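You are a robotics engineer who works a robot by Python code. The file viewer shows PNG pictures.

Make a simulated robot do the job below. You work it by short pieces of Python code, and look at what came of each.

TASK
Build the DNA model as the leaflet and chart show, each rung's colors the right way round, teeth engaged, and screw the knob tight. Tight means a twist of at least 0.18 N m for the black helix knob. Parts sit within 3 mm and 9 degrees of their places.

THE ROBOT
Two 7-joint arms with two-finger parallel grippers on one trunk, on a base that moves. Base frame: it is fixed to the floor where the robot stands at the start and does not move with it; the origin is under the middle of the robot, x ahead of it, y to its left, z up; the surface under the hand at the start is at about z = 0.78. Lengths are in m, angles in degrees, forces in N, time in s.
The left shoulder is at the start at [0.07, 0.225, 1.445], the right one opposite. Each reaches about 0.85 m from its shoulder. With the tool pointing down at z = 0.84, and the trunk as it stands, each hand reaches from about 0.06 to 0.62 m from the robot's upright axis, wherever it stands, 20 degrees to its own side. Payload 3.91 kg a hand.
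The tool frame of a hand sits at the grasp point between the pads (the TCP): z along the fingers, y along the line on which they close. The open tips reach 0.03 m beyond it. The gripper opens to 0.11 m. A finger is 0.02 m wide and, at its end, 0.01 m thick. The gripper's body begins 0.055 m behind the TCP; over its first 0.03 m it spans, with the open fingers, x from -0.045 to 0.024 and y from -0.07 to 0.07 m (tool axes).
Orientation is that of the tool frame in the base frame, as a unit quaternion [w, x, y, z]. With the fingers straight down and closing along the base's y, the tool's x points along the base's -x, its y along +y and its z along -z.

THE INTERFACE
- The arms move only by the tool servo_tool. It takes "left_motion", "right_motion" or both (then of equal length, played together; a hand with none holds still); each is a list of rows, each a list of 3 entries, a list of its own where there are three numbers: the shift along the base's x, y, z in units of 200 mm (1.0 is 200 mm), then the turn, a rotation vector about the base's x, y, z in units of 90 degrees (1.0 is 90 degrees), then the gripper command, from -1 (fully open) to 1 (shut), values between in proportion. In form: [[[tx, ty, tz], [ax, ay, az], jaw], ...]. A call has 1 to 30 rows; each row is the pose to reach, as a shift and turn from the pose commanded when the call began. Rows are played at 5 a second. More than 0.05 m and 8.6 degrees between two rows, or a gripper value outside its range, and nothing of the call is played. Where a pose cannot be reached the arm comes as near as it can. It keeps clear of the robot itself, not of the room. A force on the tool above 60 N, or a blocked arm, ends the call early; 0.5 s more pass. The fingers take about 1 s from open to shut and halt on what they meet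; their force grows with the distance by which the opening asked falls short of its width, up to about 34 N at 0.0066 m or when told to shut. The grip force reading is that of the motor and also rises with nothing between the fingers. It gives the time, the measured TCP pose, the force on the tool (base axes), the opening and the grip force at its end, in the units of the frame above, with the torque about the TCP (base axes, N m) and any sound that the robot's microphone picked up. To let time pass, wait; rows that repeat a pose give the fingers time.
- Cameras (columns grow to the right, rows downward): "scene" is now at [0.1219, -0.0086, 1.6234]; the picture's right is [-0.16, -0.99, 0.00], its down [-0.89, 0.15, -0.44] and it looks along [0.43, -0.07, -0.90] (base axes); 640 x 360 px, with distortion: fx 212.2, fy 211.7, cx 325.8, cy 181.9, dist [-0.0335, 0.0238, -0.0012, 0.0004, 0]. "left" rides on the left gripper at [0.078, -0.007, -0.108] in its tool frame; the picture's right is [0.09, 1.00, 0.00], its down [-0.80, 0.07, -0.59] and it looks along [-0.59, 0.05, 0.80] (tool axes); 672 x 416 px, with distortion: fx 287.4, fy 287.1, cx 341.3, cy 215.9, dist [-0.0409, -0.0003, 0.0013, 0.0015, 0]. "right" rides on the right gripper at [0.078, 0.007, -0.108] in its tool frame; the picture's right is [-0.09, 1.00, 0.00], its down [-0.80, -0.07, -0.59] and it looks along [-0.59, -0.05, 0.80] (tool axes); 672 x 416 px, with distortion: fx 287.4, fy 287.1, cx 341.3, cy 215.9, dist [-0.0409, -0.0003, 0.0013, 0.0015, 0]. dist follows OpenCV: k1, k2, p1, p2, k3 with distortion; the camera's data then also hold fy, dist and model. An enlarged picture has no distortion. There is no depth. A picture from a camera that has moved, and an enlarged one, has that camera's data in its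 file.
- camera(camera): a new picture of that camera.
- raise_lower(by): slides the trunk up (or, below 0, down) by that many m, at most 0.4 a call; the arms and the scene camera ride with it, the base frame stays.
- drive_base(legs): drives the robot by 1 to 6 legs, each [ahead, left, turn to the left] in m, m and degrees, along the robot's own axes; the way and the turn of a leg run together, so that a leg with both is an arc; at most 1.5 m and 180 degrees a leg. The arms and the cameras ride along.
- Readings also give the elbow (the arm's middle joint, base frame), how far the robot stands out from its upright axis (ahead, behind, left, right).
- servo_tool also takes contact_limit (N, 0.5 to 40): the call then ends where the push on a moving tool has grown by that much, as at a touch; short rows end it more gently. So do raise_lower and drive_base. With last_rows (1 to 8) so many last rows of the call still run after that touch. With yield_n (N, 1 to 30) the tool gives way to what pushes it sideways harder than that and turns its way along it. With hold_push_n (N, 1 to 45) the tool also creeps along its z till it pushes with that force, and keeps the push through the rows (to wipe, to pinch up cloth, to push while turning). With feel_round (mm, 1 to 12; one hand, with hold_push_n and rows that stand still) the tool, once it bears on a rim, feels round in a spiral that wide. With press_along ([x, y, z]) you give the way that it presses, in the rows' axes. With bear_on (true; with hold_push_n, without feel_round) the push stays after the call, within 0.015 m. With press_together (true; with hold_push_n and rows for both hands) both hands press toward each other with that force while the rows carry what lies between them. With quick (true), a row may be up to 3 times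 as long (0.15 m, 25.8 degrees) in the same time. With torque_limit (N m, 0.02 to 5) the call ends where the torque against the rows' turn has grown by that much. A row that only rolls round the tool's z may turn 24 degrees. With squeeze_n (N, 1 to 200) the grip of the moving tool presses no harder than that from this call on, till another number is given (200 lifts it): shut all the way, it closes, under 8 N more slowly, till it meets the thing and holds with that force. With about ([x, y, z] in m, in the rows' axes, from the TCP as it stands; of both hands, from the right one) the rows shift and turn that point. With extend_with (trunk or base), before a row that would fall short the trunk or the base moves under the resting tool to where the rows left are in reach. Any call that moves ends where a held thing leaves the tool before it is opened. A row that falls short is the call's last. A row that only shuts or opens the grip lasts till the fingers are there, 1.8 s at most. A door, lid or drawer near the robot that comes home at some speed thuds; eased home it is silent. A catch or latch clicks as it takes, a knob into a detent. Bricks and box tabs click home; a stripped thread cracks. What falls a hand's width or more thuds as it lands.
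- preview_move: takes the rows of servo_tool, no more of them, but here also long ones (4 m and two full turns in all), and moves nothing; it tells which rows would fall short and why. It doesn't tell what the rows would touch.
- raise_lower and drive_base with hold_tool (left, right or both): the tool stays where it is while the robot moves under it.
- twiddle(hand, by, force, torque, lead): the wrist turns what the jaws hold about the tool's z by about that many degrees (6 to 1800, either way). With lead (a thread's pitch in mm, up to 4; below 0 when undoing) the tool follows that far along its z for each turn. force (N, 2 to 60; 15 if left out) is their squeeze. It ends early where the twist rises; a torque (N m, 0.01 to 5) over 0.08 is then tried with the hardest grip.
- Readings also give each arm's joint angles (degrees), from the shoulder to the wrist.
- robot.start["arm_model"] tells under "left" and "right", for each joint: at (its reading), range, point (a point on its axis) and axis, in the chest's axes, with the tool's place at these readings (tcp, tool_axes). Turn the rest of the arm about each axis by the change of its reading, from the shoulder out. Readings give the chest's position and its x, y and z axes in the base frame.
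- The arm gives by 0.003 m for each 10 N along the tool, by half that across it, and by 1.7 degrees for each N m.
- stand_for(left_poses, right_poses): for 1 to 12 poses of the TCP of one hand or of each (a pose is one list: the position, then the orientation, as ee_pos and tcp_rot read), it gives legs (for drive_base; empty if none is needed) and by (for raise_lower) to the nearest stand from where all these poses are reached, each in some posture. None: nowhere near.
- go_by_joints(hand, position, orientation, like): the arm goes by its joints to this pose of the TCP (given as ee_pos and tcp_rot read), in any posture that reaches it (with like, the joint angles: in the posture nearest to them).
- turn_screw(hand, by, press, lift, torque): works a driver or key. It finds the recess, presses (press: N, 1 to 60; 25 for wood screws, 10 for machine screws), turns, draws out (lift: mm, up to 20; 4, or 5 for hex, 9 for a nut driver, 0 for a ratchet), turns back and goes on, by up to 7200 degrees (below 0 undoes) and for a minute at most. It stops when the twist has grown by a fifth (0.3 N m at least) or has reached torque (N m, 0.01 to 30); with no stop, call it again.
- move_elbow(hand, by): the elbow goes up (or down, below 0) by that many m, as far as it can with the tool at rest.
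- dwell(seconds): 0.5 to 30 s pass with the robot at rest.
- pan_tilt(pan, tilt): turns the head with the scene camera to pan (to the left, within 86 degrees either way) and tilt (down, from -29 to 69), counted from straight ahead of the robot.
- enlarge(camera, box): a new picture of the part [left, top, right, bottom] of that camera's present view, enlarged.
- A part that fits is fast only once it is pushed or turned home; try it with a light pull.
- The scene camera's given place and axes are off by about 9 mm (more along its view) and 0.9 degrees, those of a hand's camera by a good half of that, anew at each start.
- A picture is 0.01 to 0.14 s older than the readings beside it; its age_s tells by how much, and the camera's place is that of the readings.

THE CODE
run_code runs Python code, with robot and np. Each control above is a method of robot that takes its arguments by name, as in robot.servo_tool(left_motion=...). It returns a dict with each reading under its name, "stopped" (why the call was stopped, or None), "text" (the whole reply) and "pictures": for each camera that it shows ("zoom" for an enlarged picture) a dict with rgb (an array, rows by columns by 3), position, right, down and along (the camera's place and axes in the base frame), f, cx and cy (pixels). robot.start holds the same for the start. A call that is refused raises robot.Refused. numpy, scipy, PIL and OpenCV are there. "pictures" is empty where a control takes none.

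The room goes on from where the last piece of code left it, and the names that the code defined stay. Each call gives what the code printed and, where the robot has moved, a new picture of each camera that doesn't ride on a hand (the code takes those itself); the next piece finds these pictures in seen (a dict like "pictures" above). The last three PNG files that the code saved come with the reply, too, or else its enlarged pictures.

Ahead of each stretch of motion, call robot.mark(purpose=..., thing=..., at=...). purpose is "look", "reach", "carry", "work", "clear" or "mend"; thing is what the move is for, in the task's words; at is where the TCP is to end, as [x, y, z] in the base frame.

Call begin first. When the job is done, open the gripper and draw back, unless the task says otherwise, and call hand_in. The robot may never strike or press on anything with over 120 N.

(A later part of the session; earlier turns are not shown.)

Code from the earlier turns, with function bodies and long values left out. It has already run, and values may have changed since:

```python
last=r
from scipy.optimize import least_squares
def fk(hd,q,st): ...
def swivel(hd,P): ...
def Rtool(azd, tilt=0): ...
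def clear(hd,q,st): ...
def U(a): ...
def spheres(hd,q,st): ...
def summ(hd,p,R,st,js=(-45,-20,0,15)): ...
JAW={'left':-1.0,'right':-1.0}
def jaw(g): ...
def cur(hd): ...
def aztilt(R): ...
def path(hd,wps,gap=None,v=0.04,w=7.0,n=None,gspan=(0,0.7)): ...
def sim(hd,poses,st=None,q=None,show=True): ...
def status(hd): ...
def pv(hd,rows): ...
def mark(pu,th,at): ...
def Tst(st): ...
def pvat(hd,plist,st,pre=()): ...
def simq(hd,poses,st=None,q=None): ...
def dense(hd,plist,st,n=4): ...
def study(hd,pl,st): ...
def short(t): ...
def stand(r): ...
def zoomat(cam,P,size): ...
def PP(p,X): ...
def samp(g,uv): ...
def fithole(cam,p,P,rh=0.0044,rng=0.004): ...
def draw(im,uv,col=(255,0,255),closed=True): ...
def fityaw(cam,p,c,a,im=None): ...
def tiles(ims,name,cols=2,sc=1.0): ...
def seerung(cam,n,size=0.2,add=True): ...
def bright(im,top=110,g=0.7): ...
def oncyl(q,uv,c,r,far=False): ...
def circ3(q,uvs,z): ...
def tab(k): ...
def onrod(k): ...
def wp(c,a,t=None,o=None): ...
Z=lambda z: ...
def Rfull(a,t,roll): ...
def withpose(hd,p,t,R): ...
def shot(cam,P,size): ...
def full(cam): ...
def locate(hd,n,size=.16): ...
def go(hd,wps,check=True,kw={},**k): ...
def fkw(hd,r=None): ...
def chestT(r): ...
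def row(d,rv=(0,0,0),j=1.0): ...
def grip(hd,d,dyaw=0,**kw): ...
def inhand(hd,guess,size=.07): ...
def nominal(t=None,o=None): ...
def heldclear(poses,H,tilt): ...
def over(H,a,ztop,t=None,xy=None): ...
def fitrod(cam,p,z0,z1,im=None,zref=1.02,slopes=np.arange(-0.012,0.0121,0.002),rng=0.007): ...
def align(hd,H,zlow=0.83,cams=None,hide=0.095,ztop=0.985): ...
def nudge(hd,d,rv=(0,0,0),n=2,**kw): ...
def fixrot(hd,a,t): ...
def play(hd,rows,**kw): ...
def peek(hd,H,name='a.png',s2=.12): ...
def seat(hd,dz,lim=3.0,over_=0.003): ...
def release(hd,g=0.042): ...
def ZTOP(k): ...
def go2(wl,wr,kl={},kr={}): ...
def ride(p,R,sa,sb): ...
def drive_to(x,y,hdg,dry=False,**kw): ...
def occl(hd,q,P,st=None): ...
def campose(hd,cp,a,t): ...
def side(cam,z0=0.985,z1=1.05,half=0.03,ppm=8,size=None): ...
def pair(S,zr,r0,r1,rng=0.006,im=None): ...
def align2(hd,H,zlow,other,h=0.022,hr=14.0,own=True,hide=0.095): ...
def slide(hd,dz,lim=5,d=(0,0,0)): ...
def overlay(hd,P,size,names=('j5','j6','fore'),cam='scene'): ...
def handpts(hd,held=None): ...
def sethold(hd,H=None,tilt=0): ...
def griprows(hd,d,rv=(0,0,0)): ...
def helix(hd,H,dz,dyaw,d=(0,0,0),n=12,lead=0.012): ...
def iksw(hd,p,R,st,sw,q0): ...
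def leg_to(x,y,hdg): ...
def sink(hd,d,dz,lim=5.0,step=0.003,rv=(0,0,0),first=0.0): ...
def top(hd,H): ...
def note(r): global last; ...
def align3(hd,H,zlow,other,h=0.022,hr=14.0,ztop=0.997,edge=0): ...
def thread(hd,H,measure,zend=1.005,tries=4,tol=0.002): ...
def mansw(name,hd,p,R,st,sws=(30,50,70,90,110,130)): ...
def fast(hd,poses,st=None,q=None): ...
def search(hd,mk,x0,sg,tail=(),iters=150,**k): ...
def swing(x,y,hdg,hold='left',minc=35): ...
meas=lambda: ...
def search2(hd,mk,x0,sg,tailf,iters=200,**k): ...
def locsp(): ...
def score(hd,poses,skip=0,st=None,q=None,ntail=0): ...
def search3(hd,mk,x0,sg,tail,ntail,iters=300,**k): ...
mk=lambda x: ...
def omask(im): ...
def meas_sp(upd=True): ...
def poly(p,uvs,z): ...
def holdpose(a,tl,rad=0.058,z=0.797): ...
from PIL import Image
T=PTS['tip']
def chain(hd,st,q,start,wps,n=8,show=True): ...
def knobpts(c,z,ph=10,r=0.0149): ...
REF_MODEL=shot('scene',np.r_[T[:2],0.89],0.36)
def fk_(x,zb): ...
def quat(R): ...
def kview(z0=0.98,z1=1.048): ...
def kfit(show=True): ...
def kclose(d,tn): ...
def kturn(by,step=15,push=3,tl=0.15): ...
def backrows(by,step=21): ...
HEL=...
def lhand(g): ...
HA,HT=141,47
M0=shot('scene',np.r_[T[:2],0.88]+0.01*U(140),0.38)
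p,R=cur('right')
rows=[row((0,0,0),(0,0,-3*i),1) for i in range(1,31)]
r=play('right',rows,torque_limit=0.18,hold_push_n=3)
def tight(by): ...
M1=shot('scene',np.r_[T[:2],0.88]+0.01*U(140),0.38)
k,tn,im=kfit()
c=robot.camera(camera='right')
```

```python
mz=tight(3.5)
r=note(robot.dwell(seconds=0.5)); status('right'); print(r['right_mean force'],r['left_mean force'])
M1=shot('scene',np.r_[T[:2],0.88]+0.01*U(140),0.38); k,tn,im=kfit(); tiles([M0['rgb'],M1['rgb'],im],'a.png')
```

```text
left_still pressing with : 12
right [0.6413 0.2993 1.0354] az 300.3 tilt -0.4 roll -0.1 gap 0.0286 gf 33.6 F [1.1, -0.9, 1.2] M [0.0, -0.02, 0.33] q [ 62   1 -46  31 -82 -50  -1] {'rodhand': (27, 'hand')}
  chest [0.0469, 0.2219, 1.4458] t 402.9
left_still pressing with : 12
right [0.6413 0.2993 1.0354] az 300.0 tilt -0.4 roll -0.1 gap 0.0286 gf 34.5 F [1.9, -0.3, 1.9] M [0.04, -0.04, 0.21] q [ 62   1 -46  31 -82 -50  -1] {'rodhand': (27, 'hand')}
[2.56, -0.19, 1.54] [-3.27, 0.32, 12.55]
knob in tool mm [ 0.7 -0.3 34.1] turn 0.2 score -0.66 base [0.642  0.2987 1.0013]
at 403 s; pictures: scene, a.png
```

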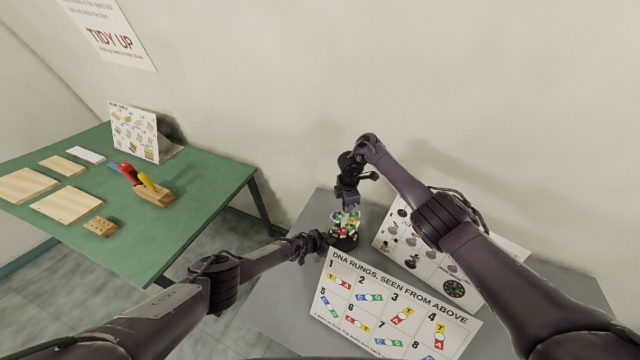

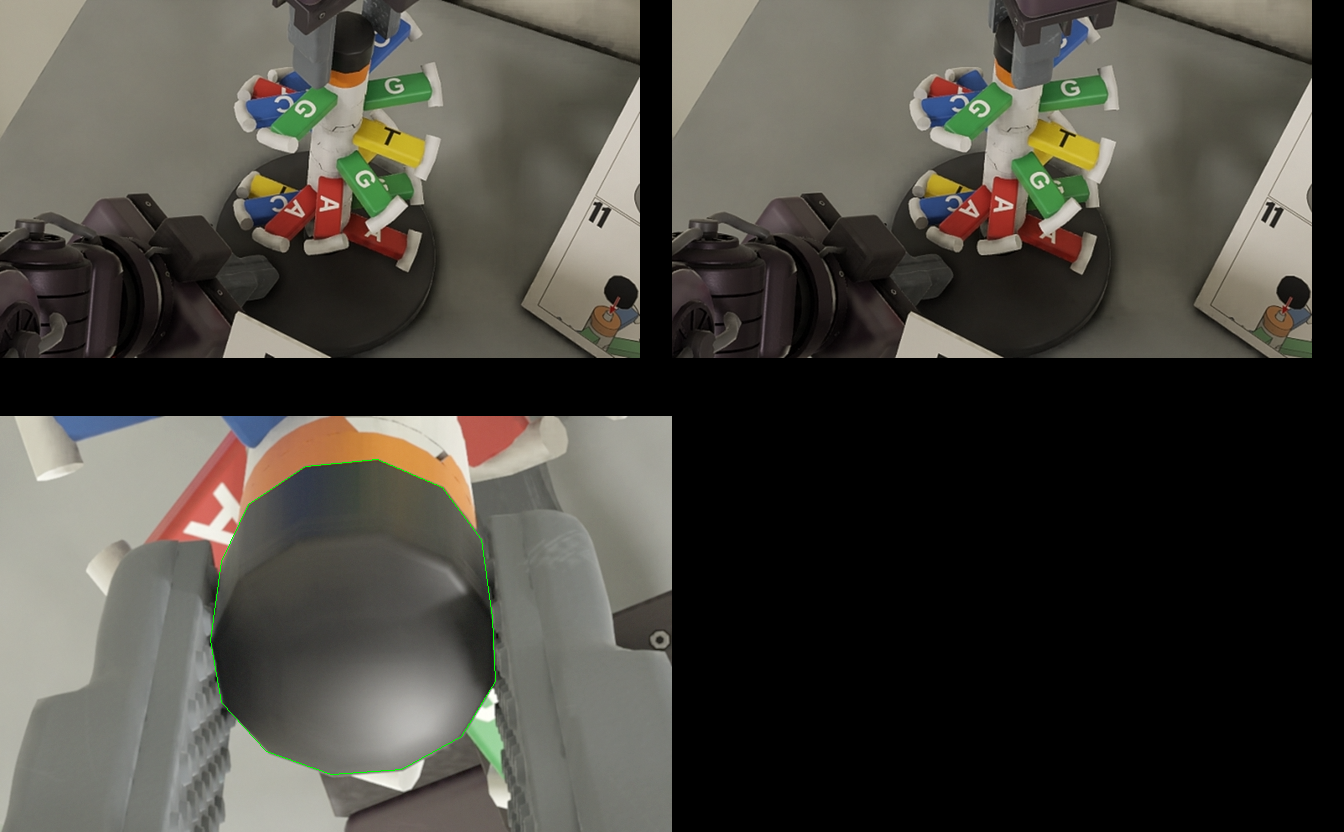

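```python
p,R=cur('right')
WRb=[(np.r_[p[:2],1.075],300,0),([0.625,0.245,1.11],300,0),([0.57,0.12,1.13],300,0)]
WLb=[(holdpose(HA,HT,0.064,0.803)[0],HA,HT),(holdpose(HA,HT,0.10,0.825)[0],HA,HT),(holdpose(136,47,0.15,0.90)[0],136,47),([0.505,0.455,1.02],132,46)]
n=16
rr,pr=path('right',WRb,n=n,gap=0.08,gspan=(0.2,0.8)); rl,pl=path('left',WLb,n=n,gap=0.10,gspan=(0.45,1))
qq=np.array(last['right_joint angles'],float)
for ps,(p_,R_),rw in zip(pr,pl,rl):
    qq=sim('right',[ps],None,qq,show=False); X=lhand((1-rw[2])*0.055)@R_.T+p_
    print(ps[0],np.round(qq).astype(int),{k:v for k,v in clear('right',qq,stand(last)).items() if v[0]<70},'| L',p_,'helix %.0f'%((np.linalg.norm(X[:,None]-HEL[None],axis=2).min()-.004)*1000))
sim('left',pl); print(robot.preview_move(left_motion=rl,right_motion=rr)['text'][:400])
```

```text
[0.6413 0.2993 1.0413] [ 63   0 -46  29 -81 -50  -2] {'rodhand': (29, 'hand')} | L [0.5878 0.3478 0.8252] helix 16
[0.6413 0.2993 1.0531] [ 64   0 -45  30 -84 -50   0] {'rodhand': (31, 'hand')} | L [0.5804 0.3515 0.8337] helix 18
[0.6413 0.2993 1.0708] [ 56  -5 -13  33 -84 -82 -10] {'rodhand': (40, 'hand')} | L [0.5679 0.3608 0.8424] helix 23
[0.6396 0.2933 1.0865] [  50  -11    7   41  -84 -103  -18] {'rodhand': (49, 'hand')} | L [0.5566 0.3713 0.8514] helix 30
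[0.6356 0.2792 1.0964] [  46  -16   19   49  -84 -115  -24] {'rodhand': (53, 'hand')} | L [0.5485 0.3807 0.8641] helix 39
[0.631  0.2637 1.1036] [  39  -17   16   63  -69 -115  -41] {'rodhand': (59, 'hand')} | L [0.5421 0.3894 0.8783] helix 50
[0.6259 0.2477 1.1092] [  34  -17   13   72  -57 -115  -53] {'rodhand': (68, 'hand')} | L [0.5366 0.3975 0.8933] helix 62
[0.6202 0.2316 1.1137] [  31  -15   10   79  -46 -115  -63] {} | L [0.5318 0.4053 0.9086] helix 75
[0.6141 0.2155 1.1178] [  27  -13    6   85  -35 -115  -73] {} | L [0.5273 0.4129 0.9241] helix 90
[0.6075 0.1995 1.1213] [  24   -9    1   90  -21 -115  -84] {} | L [0.5228 0.4205 0.9396] helix 91
[0.6006 0.1835 1.1244] [  21   -4   -3   94   -7 -115  -95] {} | L [0.5185 0.4279 0.9553] helix 96
[0.5934 0.1675 1.1268] [  19   -2   -4   98   -1 -115 -100] {} | L [0.5146 0.4351 0.9712] helix 104
[0.5859 0.1516 1.1286] [  16   -1   -3  101    0 -115 -102] {} | L [0.511  0.442  0.9873] helix 112
[0.578  0.1358 1.1296] [  14    0   -2  104    0 -115 -104] {} | L [0.5078 0.4486 1.0036] helix 122
[0.5727 0.1252 1.13  ] [  12    0   -1  106    0 -115 -105] {} | L [0.5059 0.4529 1.0145] helix 129
[0.57 0.12 1.13] [  11    0    0  107    0 -115 -106] {} | L [0.505 0.455 1.02 ] helix 132
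sim left 16 err0 [ 55  54 -90  95 -22   2  56] {'chart': (65, 'hand', 5), 'rodhand': (53, 'hand', 0)}
right hand would fall short: row 11, 12, 13, 14, 15, 16 (row 11: joint 6 at its end (1 is at the shoulder); short by 0.014 m and 0.0 degrees; another posture of the arm reaches the last pose; with extend_with the robot looks for a place from which the rows are in reach)
at 403 s; pictures: scene
```

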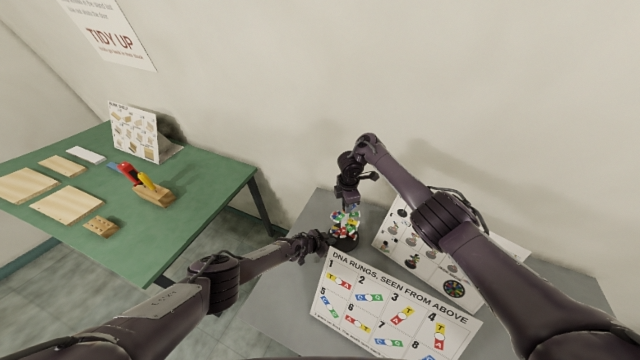

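```python
for a1,t1,a2,t2,a3,t3 in [(300,6,285,20,265,35),(295,8,275,22,250,40),(300,10,300,25,300,40),(290,5,260,20,235,40)]:
    WRb=[(np.r_[p[:2],1.075]+0.024*np.sin(np.radians(t1))*U(a1),a1,t1),([0.628,0.25,1.11],a2,t2),([0.575,0.13,1.14],a3,t3)]
    rr,pr=path('right',WRb,n=n,gap=0.08,gspan=(0.2,0.8)); qq=np.array(last['right_joint angles'],float); Q=[]
    for ps in pr: qq=sim('right',[ps],None,qq,show=False); Q.append(qq)
    Q=np.array(Q); print((a1,t1,a2,t2,a3,t3)); print(np.round(Q[1::2]).astype(int)); sim('right',pr); pv('right',rr)
```

```text
(300, 6, 285, 20, 265, 35)
[[  63    0  -40   29  -84  -52   -3]
 [  50  -12   20   41  -84 -103  -23]
 [  46  -20   37   54  -80 -115  -31]
 [  37  -23   31   73  -52 -112  -55]
 [  28  -23   24   86  -19 -111  -79]
 [  24  -23   24   96   -2 -113  -92]
 [  20  -23   26  104    9 -115 -101]
 [  18  -23   27  108   15 -115 -105]]
sim right 16 err8 [  18  -23   27  108   15 -115 -105] {'rodhand': (29, 'hand', 0)}
preview: right hand would fall short: row 5, 6, 7, 8, 9, 10, 11, 12, 13, 14, 15, 16 (row 5: the arm would meet the robot's body; short by 0.004 m and 1.0 degrees; another posture of the arm reaches the last pose; with extend_with the robot looks for a place from which the rows are in reach)
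(295, 8, 275, 22, 250, 40)
[[ 64   2 -46  30 -84 -45   1]
 [ 71  10 -68  42 -84 -16  18]
 [ 68  19 -63  54 -84 -14  28]
 [ 62  27 -58  66 -83 -13  36]
 [ 56  36 -52  78 -80 -12  44]
 [ 47  46 -45  91 -74 -10  50]
 [ 35  58 -38 104 -65  -6  56]
 [ 27  65 -34 109 -57  -3  59]]
sim right 16 err1 [ 27  65 -34 109 -57  -3  59] {'rodhand': (29, 'hand', 0)}
preview: right hand would fall short: row 5, 6, 7, 8, 9, 10, 11, 12, 13, 14, 15, 16 (row 5: the arm would meet the robot's body; short by 0.01 m and 4.0 degrees; another posture of the arm reaches the last pose; with extend_with the robot looks for a place from which the rows are in reach)
(300, 10, 300, 25, 300, 40)
[[ 63   1 -44  29 -83 -48  -2]
 [ 71   7 -68  35 -84 -17   7]
 [ 73  14 -72  43 -84  -4  10]
 [ 72  23 -72  53 -84   4  10]
 [ 71  32 -71  61 -84  12  10]
 [ 69  40 -70  68 -84  18   9]
 [ 67  48 -69  74 -84  23   8]
 [ 66  51 -69  76 -84  25   7]]
sim right 16 err1 [ 66  51 -69  76 -84  25   7] {'rodhand': (29, 'hand', 0)}
preview: right hand would fall short: row 7, 8, 9, 10, 11, 12, 13, 14, 15, 16 (row 7: the arm would meet the robot's body; short by 0.017 m and 4.0 degrees; another posture of the arm reaches the last pose; with extend_with the robot looks for a place from which the rows are in reach)
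(290, 5, 260, 20, 235, 40)
[[  61    0  -35   30  -84  -57    1]
 [  49  -10   11   43  -84  -98   -7]
 [  44  -17   27   54  -84 -108   -7]
 [  41  -23   37   66  -83 -112   -7]
 [  25  -23   23   89  -38 -103  -39]
 [  16  -23   16  103    1 -100  -68]
 [  11  -23   15  112   35 -100  -94]
 [  10  -23   17  116   49 -102 -107]]
sim right 16 err2 [  10  -23   17  116   49 -102 -107] {'rodhand': (29, 'hand', 0)}
preview: right hand would fall short: row 5, 6, 7, 8, 9, 10, 11, 12, 13, 14, 15, 16 (row 5: the arm would meet the robot's body; short by 0.007 m and 4.0 degrees; another posture of the arm reaches the last pose; with extend_with the robot looks for a place from which the rows are in reach)
at 403 s; pictures: scene
```

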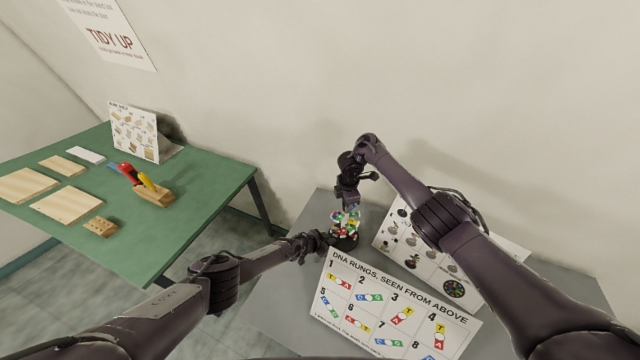

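```python
for WRb in ([(np.r_[p[:2],1.062],305,0),([0.632,0.25,1.075],315,0),([0.595,0.10,1.075],315,0)],
            [(np.r_[p[:2],1.062],300,0),([0.632,0.25,1.072],300,0),([0.595,0.10,1.07],300,0)],
            [(np.r_[p[:2],1.062],305,0),([0.630,0.25,1.08],325,-8),([0.585,0.11,1.10],350,-22)]):
    rr,pr=path('right',WRb,n=n,gap=0.08,gspan=(0.2,0.8)); qq=np.array(last['right_joint angles'],float); Q=[]
    for ps in pr: qq=sim('right',[ps],None,qq,show=False); Q.append(qq)
    Q=np.array(Q); print(np.round(Q[1::2]).astype(int)); sim('right',pr); pv('right',rr)
```

```text
[[  64    0  -46   30  -84  -50   -2]
 [  51   -7   -3   39  -84  -92  -24]
 [  43  -13   17   52  -84 -111  -40]
 [  36  -15   21   65  -76 -115  -55]
 [  30  -15   21   76  -66 -115  -68]
 [  25  -14   22   83  -59 -115  -79]
 [  22  -13   24   89  -54 -115  -88]
 [  20  -12   25   92  -51 -115  -92]]
sim right 16 err2 [  20  -12   25   92  -51 -115  -92] {'rodhand': (29, 'hand', 0)}
preview: every row is in reach
[[  64    0  -45   30  -84  -50    0]
 [  47   -9    5   44  -84 -100  -19]
 [  41  -14   19   55  -84 -113  -28]
 [  35  -15   21   67  -75 -115  -42]
 [  29  -15   22   76  -67 -115  -54]
 [  25  -14   23   83  -61 -115  -63]
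 [  22  -13   25   88  -57 -115  -71]
 [  21  -13   26   91  -55 -115  -75]]
sim right 16 err2 [  21  -13   26   91  -55 -115  -75] {'rodhand': (29, 'hand', 0)}
preview: every row is in reach
[[  62   -1  -36   30  -84  -59   -7]
 [  51   -7   -4   39  -84  -92  -25]
 [  44  -11    6   51  -84 -107  -39]
 [  37  -13   10   63  -84 -113  -51]
 [  30  -14   12   75  -84 -115  -63]
 [  23  -13   13   88  -84 -113  -76]
 [  16  -11   16  100  -84 -108  -88]
 [  13   -9   18  105  -84 -105  -93]]
sim right 16 err2 [  13   -9   18  105  -84 -105  -93] {'rodhand': (29, 'hand', 0)}
preview: every row is in reach
at 403 s; pictures: scene
```

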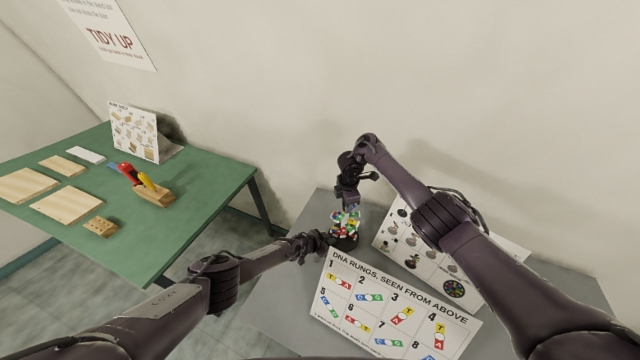

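```python
st=stand(last); q1=sim('right',[(np.r_[p[:2],z],Rtool(300,0)) for z in (1.042,1.05,1.058)])
for QF in ([62,22,-55,55,-72,-35,0],[55,30,-60,65,-70,-30,0],[50,25,-50,65,-65,-45,0]):
    print(QF)
    for u in np.linspace(0,1,7):
        q=q1*(1-u)+np.array(QF)*u; t,R_,P,_=fk('right',q,st); print('  ',t,R_[:,2],'elbow',P[3],{k:v for k,v in clear('right',q,st).items() if v[0]<80})
```

```text
sim right 3 err1 [ 62  -1 -36  30 -84 -59  -3] {'rodhand': (29, 'hand', 0)}
[62, 22, -55, 55, -72, -35, 0]
   [0.6423 0.2999 1.0573] [-0.0014 -0.0011 -1.    ] elbow [0.4257 0.1012 1.3186] {'rodhand': (33, 'hand')}
   [0.664  0.2865 1.0642] [ 0.0561  0.0268 -0.9981] elbow [0.4307 0.0826 1.318 ] {'rodhand': (28, 'hand')}
   [0.6821 0.2736 1.0709] [ 0.1099  0.0536 -0.9925] elbow [0.4346 0.0638 1.3179] {'rodhand': (37, 'hand')}
   [0.6967 0.2614 1.0769] [ 0.1582  0.0799 -0.9842] elbow [0.4374 0.0447 1.3184] {'rodhand': (52, 'hand')}
   [0.7075 0.2499 1.0819] [ 0.1997  0.1063 -0.9741] elbow [0.4391 0.0255 1.3194] {'rodhand': (67, 'hand')}
   [0.7145 0.2391 1.0856] [ 0.233   0.1333 -0.9633] elbow [0.4397 0.0062 1.321 ] {}
   [0.7176 0.229  1.0876] [ 0.2573  0.1611 -0.9528] elbow [ 0.4391 -0.0132  1.3231] {}
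[55, 30, -60, 65, -70, -30, 0]
   [0.6423 0.2999 1.0573] [-0.0014 -0.0011 -1.    ] elbow [0.4257 0.1012 1.3186] {'rodhand': (33, 'hand')}
   [0.6632 0.2791 1.0567] [ 0.0578  0.0262 -0.998 ] elbow [0.4296 0.0754 1.3123] {'rodhand': (30, 'hand')}
   [0.6777 0.2593 1.0549] [ 0.1091  0.0513 -0.9927] elbow [0.4314 0.0491 1.3073] {'rodhand': (43, 'hand')}
   [0.6855 0.2408 1.0514] [ 0.1493  0.0759 -0.9859] elbow [0.4311 0.0224 1.3034] {'rodhand': (61, 'hand')}
   [0.6863 0.2236 1.0456] [ 0.1757  0.1013 -0.9792] elbow [ 0.4289 -0.0043  1.301 ] {'rodhand': (78, 'hand')}
   [0.6799 0.2076 1.0373] [ 0.1863  0.1281 -0.9741] elbow [ 0.4247 -0.031   1.2999] {}
   [0.6661 0.1923 1.0267] [ 0.1794  0.1564 -0.9713] elbow [ 0.4186 -0.0573  1.3005] {}
[50, 25, -50, 65, -65, -45, 0]
   [0.6423 0.2999 1.0573] [-0.0014 -0.0011 -1.    ] elbow [0.4257 0.1012 1.3186] {'rodhand': (33, 'hand')}
   [0.6617 0.2829 1.0543] [ 0.0637  0.0183 -0.9978] elbow [0.4269 0.0788 1.3087] {'rodhand': (27, 'hand')}
   [0.6768 0.2664 1.0516] [ 0.1261  0.0354 -0.9914] elbow [0.4265 0.0559 1.2999] {'rodhand': (35, 'hand')}
   [0.6874 0.2511 1.0489] [ 0.1842  0.0518 -0.9815] elbow [0.4244 0.0328 1.2922] {'rodhand': (50, 'hand')}
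   [0.6933 0.2372 1.0459] [ 0.2363  0.0692 -0.9692] elbow [0.4208 0.0095 1.2858] {'rodhand': (64, 'hand')}
   [0.6942 0.225  1.0424] [ 0.281   0.0891 -0.9556] elbow [ 0.4157 -0.0137  1.2807] {'rodhand': (76, 'hand')}
   [0.6902 0.2146 1.0383] [ 0.3169  0.1124 -0.9418] elbow [ 0.4092 -0.0368  1.2772] {}
at 403 s; pictures: none, as the robot has not moved
```

```python
GOAL=np.array([0.58,0.10,1.19]); t1_=fk('right',q1,st)[0]
def cost(QF):
    e=[]
    for u in (0.15,0.3,0.5,0.75,1):
        t=fk('right',q1*(1-u)+QF*u,st)[0]; e+=list((t-(t1_*(1-u)+GOAL*u))*1000*(2 if u==1 else 1))
    return np.r_[e,(QF-q1)*1.0]
s=least_squares(cost,np.array([60,20,-50,60,-70,-30,0.]),bounds=([0,2,-100,25,-78,-70,-60],[100,60,40,100,70,40,60])); QF=s.x; print(np.round(QF))
for u in np.linspace(0,1,9):
    q=q1*(1-u)+QF*u; t,R_,P,_=fk('right',q,st); print('  ',t,R_[:,2],'elbow',P[3],{k:v for k,v in clear('right',q,st).items() if v[0]<100})
```

```text
[ 23.  56. -12. 100. -78.   9.  -3.]
   [0.6423 0.2999 1.0573] [-0.0014 -0.0011 -1.    ] elbow [0.4257 0.1012 1.3186] {'rodhand': (33, 'hand')}
   [0.6518 0.282  1.0523] [-0.0153  0.1672 -0.9858] elbow [0.4237 0.0613 1.2966] {'rodhand': (33, 'hand')}
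   [0.6605 0.2577 1.0558] [ 0.0011  0.3155 -0.9489] elbow [0.4162 0.0204 1.2786] {'rodhand': (41, 'hand')}
   [0.666  0.2286 1.0668] [ 0.0369  0.4388 -0.8978] elbow [ 0.404  -0.0207  1.2657] {'rodhand': (64, 'hand')}
   [0.6659 0.1974 1.0848] [ 0.0787  0.5371 -0.8398] elbow [ 0.3879 -0.0613  1.2586] {'leaf': (99, 'hand'), 'rodhand': (95, 'hand')}
   [0.6582 0.1675 1.1083] [ 0.1128  0.6134 -0.7817] elbow [ 0.3692 -0.1003  1.2579] {}
   [0.6415 0.1421 1.1355] [ 0.1273  0.6721 -0.7295] elbow [ 0.349  -0.137   1.2639] {}
   [0.615  0.1235 1.1639] [ 0.1127  0.7161 -0.6888] elbow [ 0.3285 -0.1705  1.2765] {}
   [0.5786 0.1126 1.1908] [ 0.0627  0.7454 -0.6636] elbow [ 0.309  -0.2     1.2954] {}
at 403 s; pictures: none, as the robot has not moved
```

```python
GOAL=np.array([0.62,0.14,1.22])
def cost(QF):
    e=[]
    for u in (0.1,0.2,0.35,0.6,1):
        t=fk('right',q1*(1-u)+QF*u,st)[0]; e+=list((t-(t1_*(1-u)+GOAL*u))*1000*np.array([1,1,1/u if u<.4 else 1]))
    return np.r_[e,(QF-q1)*1.0]
s=least_squares(cost,np.array([60,20,-50,60,-70,-30,0.]),bounds=([0,2,-100,25,-78,-70,-60],[100,60,40,100,70,40,60])); QF=s.x; print(np.round(QF))
KNP=np.array([np.r_[0.6425,0.2995,z]+0.015*U(a) for a in range(0,360,20) for z in (1.003,1.012,1.021)])
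for u in np.linspace(0,1,11):
    q=q1*(1-u)+QF*u; t,R_,P,_=fk('right',q,st); X=lhand(0.06)@R_.T+t
    print('  ',t,R_[:,2],'elbow',P[3],'knob %.0f'%(np.linalg.norm(X[:,None]-KNP[None],axis=2).min()*1000),{k:v for k,v in clear('right',q,st).items() if v[0]<100})
```

```text
[ 51.  51. -40. 100. -78. -13.  -3.]
   [0.6423 0.2999 1.0573] [-0.0014 -0.0011 -1.    ] elbow [0.4257 0.1012 1.3186] knob 18 {'rodhand': (33, 'hand')}
   [0.6645 0.2863 1.0715] [ 0.0502  0.0766 -0.9958] elbow [0.4302 0.0746 1.3133] knob 19 {'rodhand': (32, 'hand')}
   [0.6821 0.2715 1.0875] [ 0.1025  0.1469 -0.9838] elbow [0.4326 0.0475 1.3092] knob 37 {'rodhand': (48, 'hand')}
   [0.6945 0.2563 1.1048] [ 0.1521  0.2101 -0.9658] elbow [0.4328 0.0202 1.3065] knob 58 {'rodhand': (71, 'hand')}
   [0.7014 0.2412 1.1226] [ 0.1958  0.2668 -0.9437] elbow [ 0.431  -0.0071  1.3053] knob 81 {'rodhand': (94, 'hand')}
   [0.7025 0.2269 1.1404] [ 0.2314  0.3177 -0.9195] elbow [ 0.4272 -0.0342  1.3056] knob 102 {}
   [0.6976 0.2138 1.1573] [ 0.2565  0.3634 -0.8956] elbow [ 0.4215 -0.0608  1.3075] knob 121 {}
   [0.6868 0.202  1.1728] [ 0.2699  0.404  -0.874 ] elbow [ 0.414  -0.0868  1.311 ] knob 138 {}
   [0.6703 0.1916 1.1862] [ 0.2705  0.4396 -0.8565] elbow [ 0.4047 -0.1118  1.3163] knob 154 {}
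   [0.6482 0.1824 1.1971] [ 0.2577  0.4696 -0.8444] elbow [ 0.394  -0.1357  1.3232] knob 169 {}
   [0.6208 0.1742 1.2052] [ 0.2314  0.4932 -0.8386] elbow [ 0.3818 -0.1582  1.3317] knob 185 {}
at 403 s; pictures: none, as the robot has not moved
```

```python
tF,RF,_,_=fk('right',QF,st)
mark('clear','black helix knob',tF)
n=13
rl,pl=path('left',WLb,n=n,gap=0.10,gspan=(0.45,1)); jo=jaw(0.065)
rl=[row((0,0,0),(0,0,0),1)]*3+rl
rr=[row((0,0,0),(0,0,0),jaw(g)) for g in (0.036,0.05,0.065)]+[row((0,0,0.023*min(1,i/6)),(0,0,0),jo) for i in range(n)]
t=robot.preview_move(left_motion=rl,right_motion=rr)['text']; print(t[:200]); assert t.startswith('every')
note(robot.servo_tool(left_motion=rl,right_motion=rr)); JAW['left']=rl[-1][2]; JAW['right']=rr[-1][2]; status('left'); status('right')
q1=np.array(last['right_joint angles'],float); st=stand(last)
for u in np.linspace(0,.3,7):
    q=q1*(1-u)+QF*u; t,R_,P,_=fk('right',q,st); X=lhand(0.065)@R_.T+t; print('  ',t,'knob %.0f'%(np.linalg.norm(X[:,None]-KNP[None],axis=2).min()*1000))
S=side('left',0.94,1.04,0.065,6); Image.fromarray(S['im']).save('a.png')
```

```text
every row is in reach
left [0.5027 0.4564 1.0171] az 132.1 tilt 45.8 roll 0.0 gap 0.0998 gf 0.1 F [0.0, -0.2, 0.0] M [0.0, 0.01, 0.0] q [ 54  54 -89  96 -22   1  56] {}
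right [0.643  0.2991 1.0592] az 300.0 tilt -0.5 roll 0.1 gap 0.0653 gf 0.0 F [-0.1, -0.6, 0.5] M [-0.02, 0.03, 0.0] q [ 55  -4 -17  35 -86 -79  -8] {'rodhand': (35, 'hand')}
   [0.6412 0.298  1.0642] knob 22
   [0.6569 0.2875 1.0727] knob 22
   [0.6711 0.2771 1.0819] knob 30
   [0.6837 0.2671 1.0916] knob 43
   [0.6946 0.2574 1.1017] knob 56
   [0.7038 0.2482 1.112 ] knob 70
   [0.7111 0.2396 1.1225] knob 84
at 409 s; pictures: scene, a.png
```

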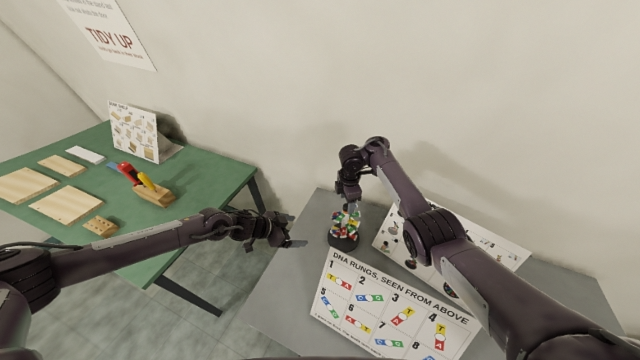

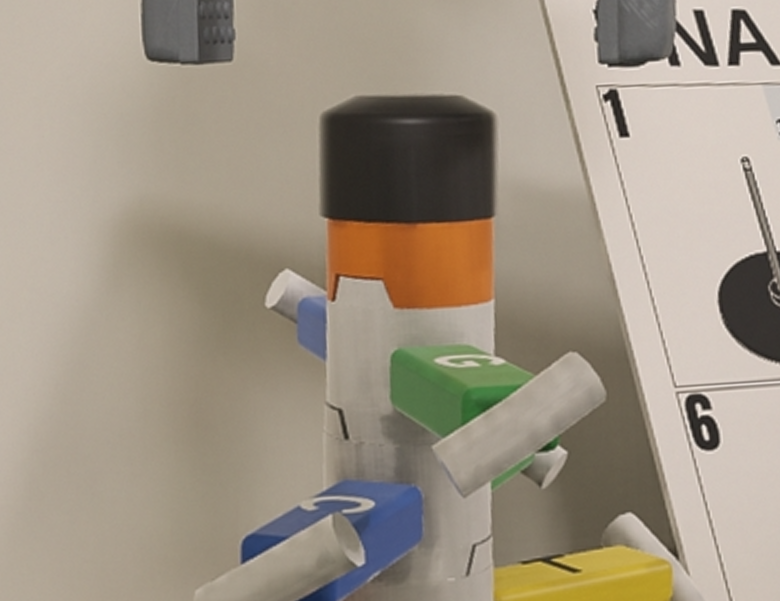

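```python
w={}
for u in np.linspace(0,1,15):
    for k_,v in clear('right',q1*(1-u)+QF*u,st).items(): w[k_]=min(w.get(k_,(999,)),v)
print(w); assert min(w['wall'][0],w['leaf'][0],w['chart'][0])>50
note(robot.go_by_joints(hand='right',position=[float(x) for x in tF],orientation=quat(RF),like=[float(x) for x in QF])); status('right'); status('left')
m=shot('scene',np.r_[T[:2],0.89],0.36); ch=robot.enlarge(camera='scene',box=[290,245,494,360])['pictures']['zoom']; lf=robot.enlarge(camera='scene',box=[395,250,495,306])['pictures']['zoom']
tiles([REF_MODEL['rgb'],m['rgb'],ch['rgb'],lf['rgb']],'a.png')
S1=side('left',0.90,1.03,0.075,4); S2=side('left',0.77,0.90,0.075,4); Image.fromarray(np.vstack([S1['im'],S2['im']])).save('b.png')
```

```text
{'chart': (131, 'hand'), 'leaf': (137, 'hand'), 'wall': (111, 'hand'), 'rodarm': (133, 'flange'), 'rodhand': (35, 'hand')}
right [0.6197 0.1734 1.2063] az 317.5 tilt 10.8 roll -31.8 gap 0.0653 gf 0.0 F [0.5, 0.4, -0.2] M [-0.02, 0.01, -0.01] q [ 53  53 -43 102 -76 -11  -1] {}
left [0.5031 0.4542 1.0158] az 132.2 tilt 45.7 roll 0.0 gap 0.0998 gf 0.0 F [0.0, 0.5, 0.4] M [0.02, -0.04, 0.01] q [ 54  54 -89  96 -22   1  56] {}
at 412 s; pictures: scene, a.png, b.png
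```

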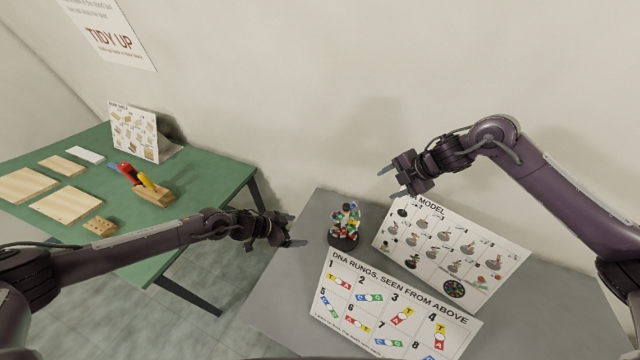

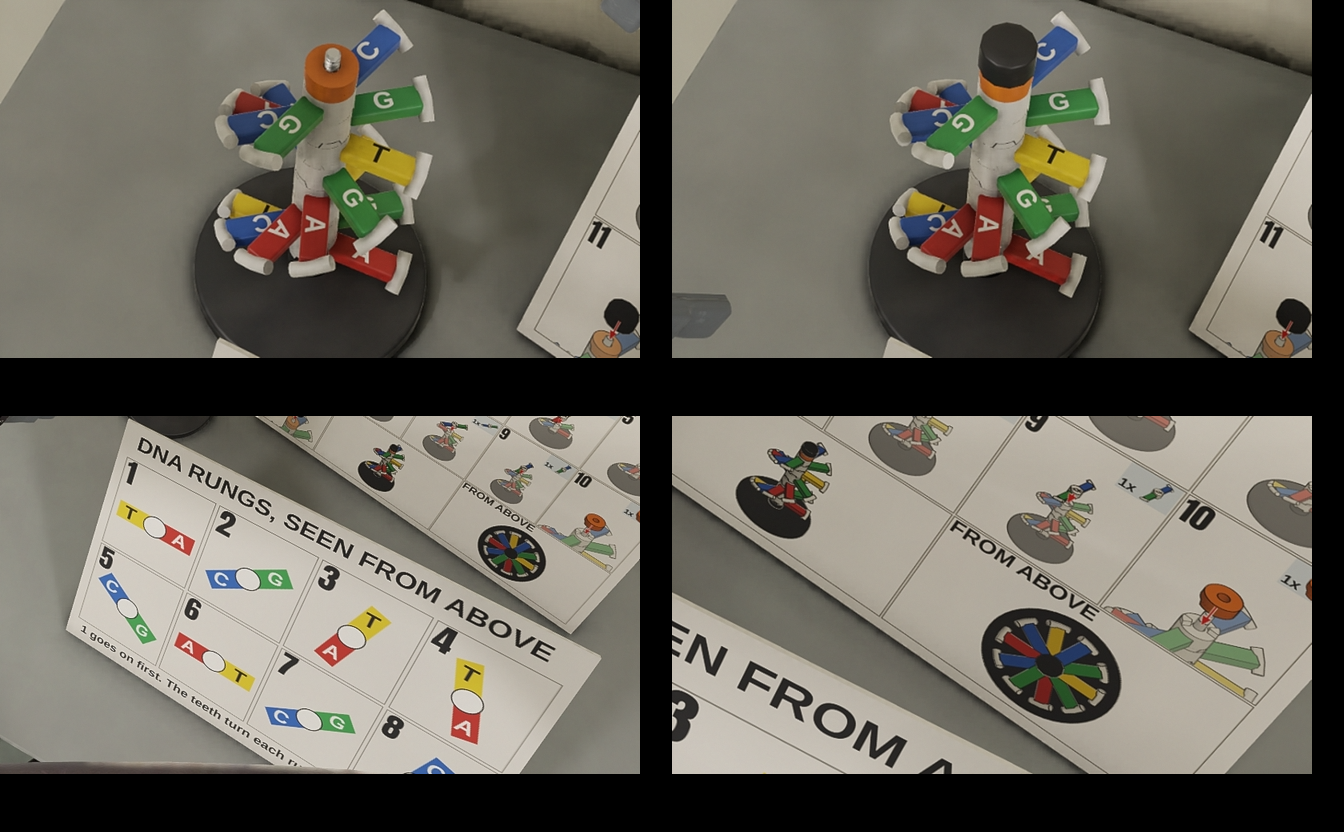

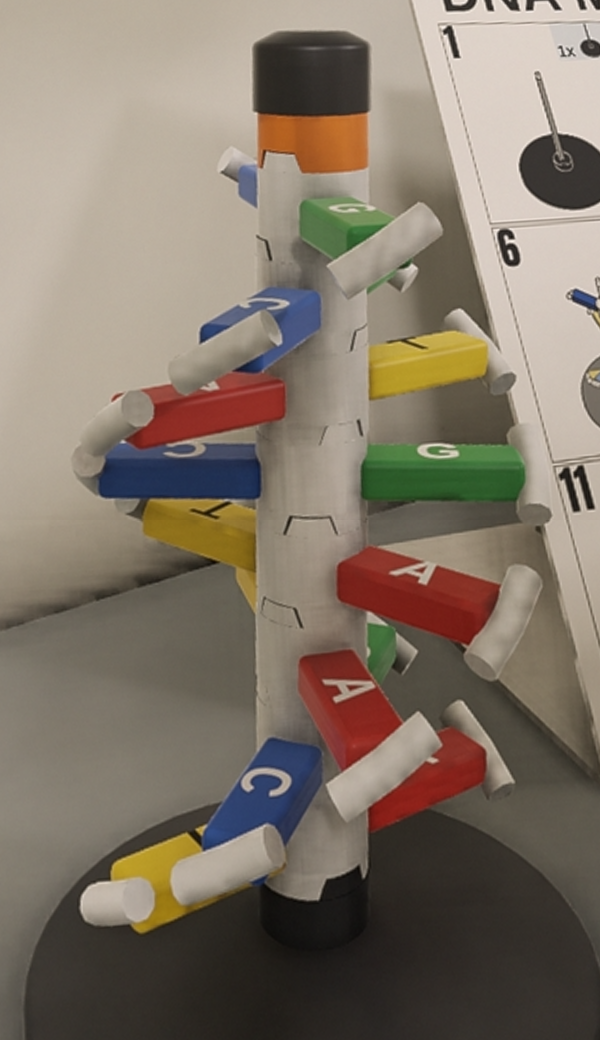

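Request:
hand_in()

```text
Handed in.
```

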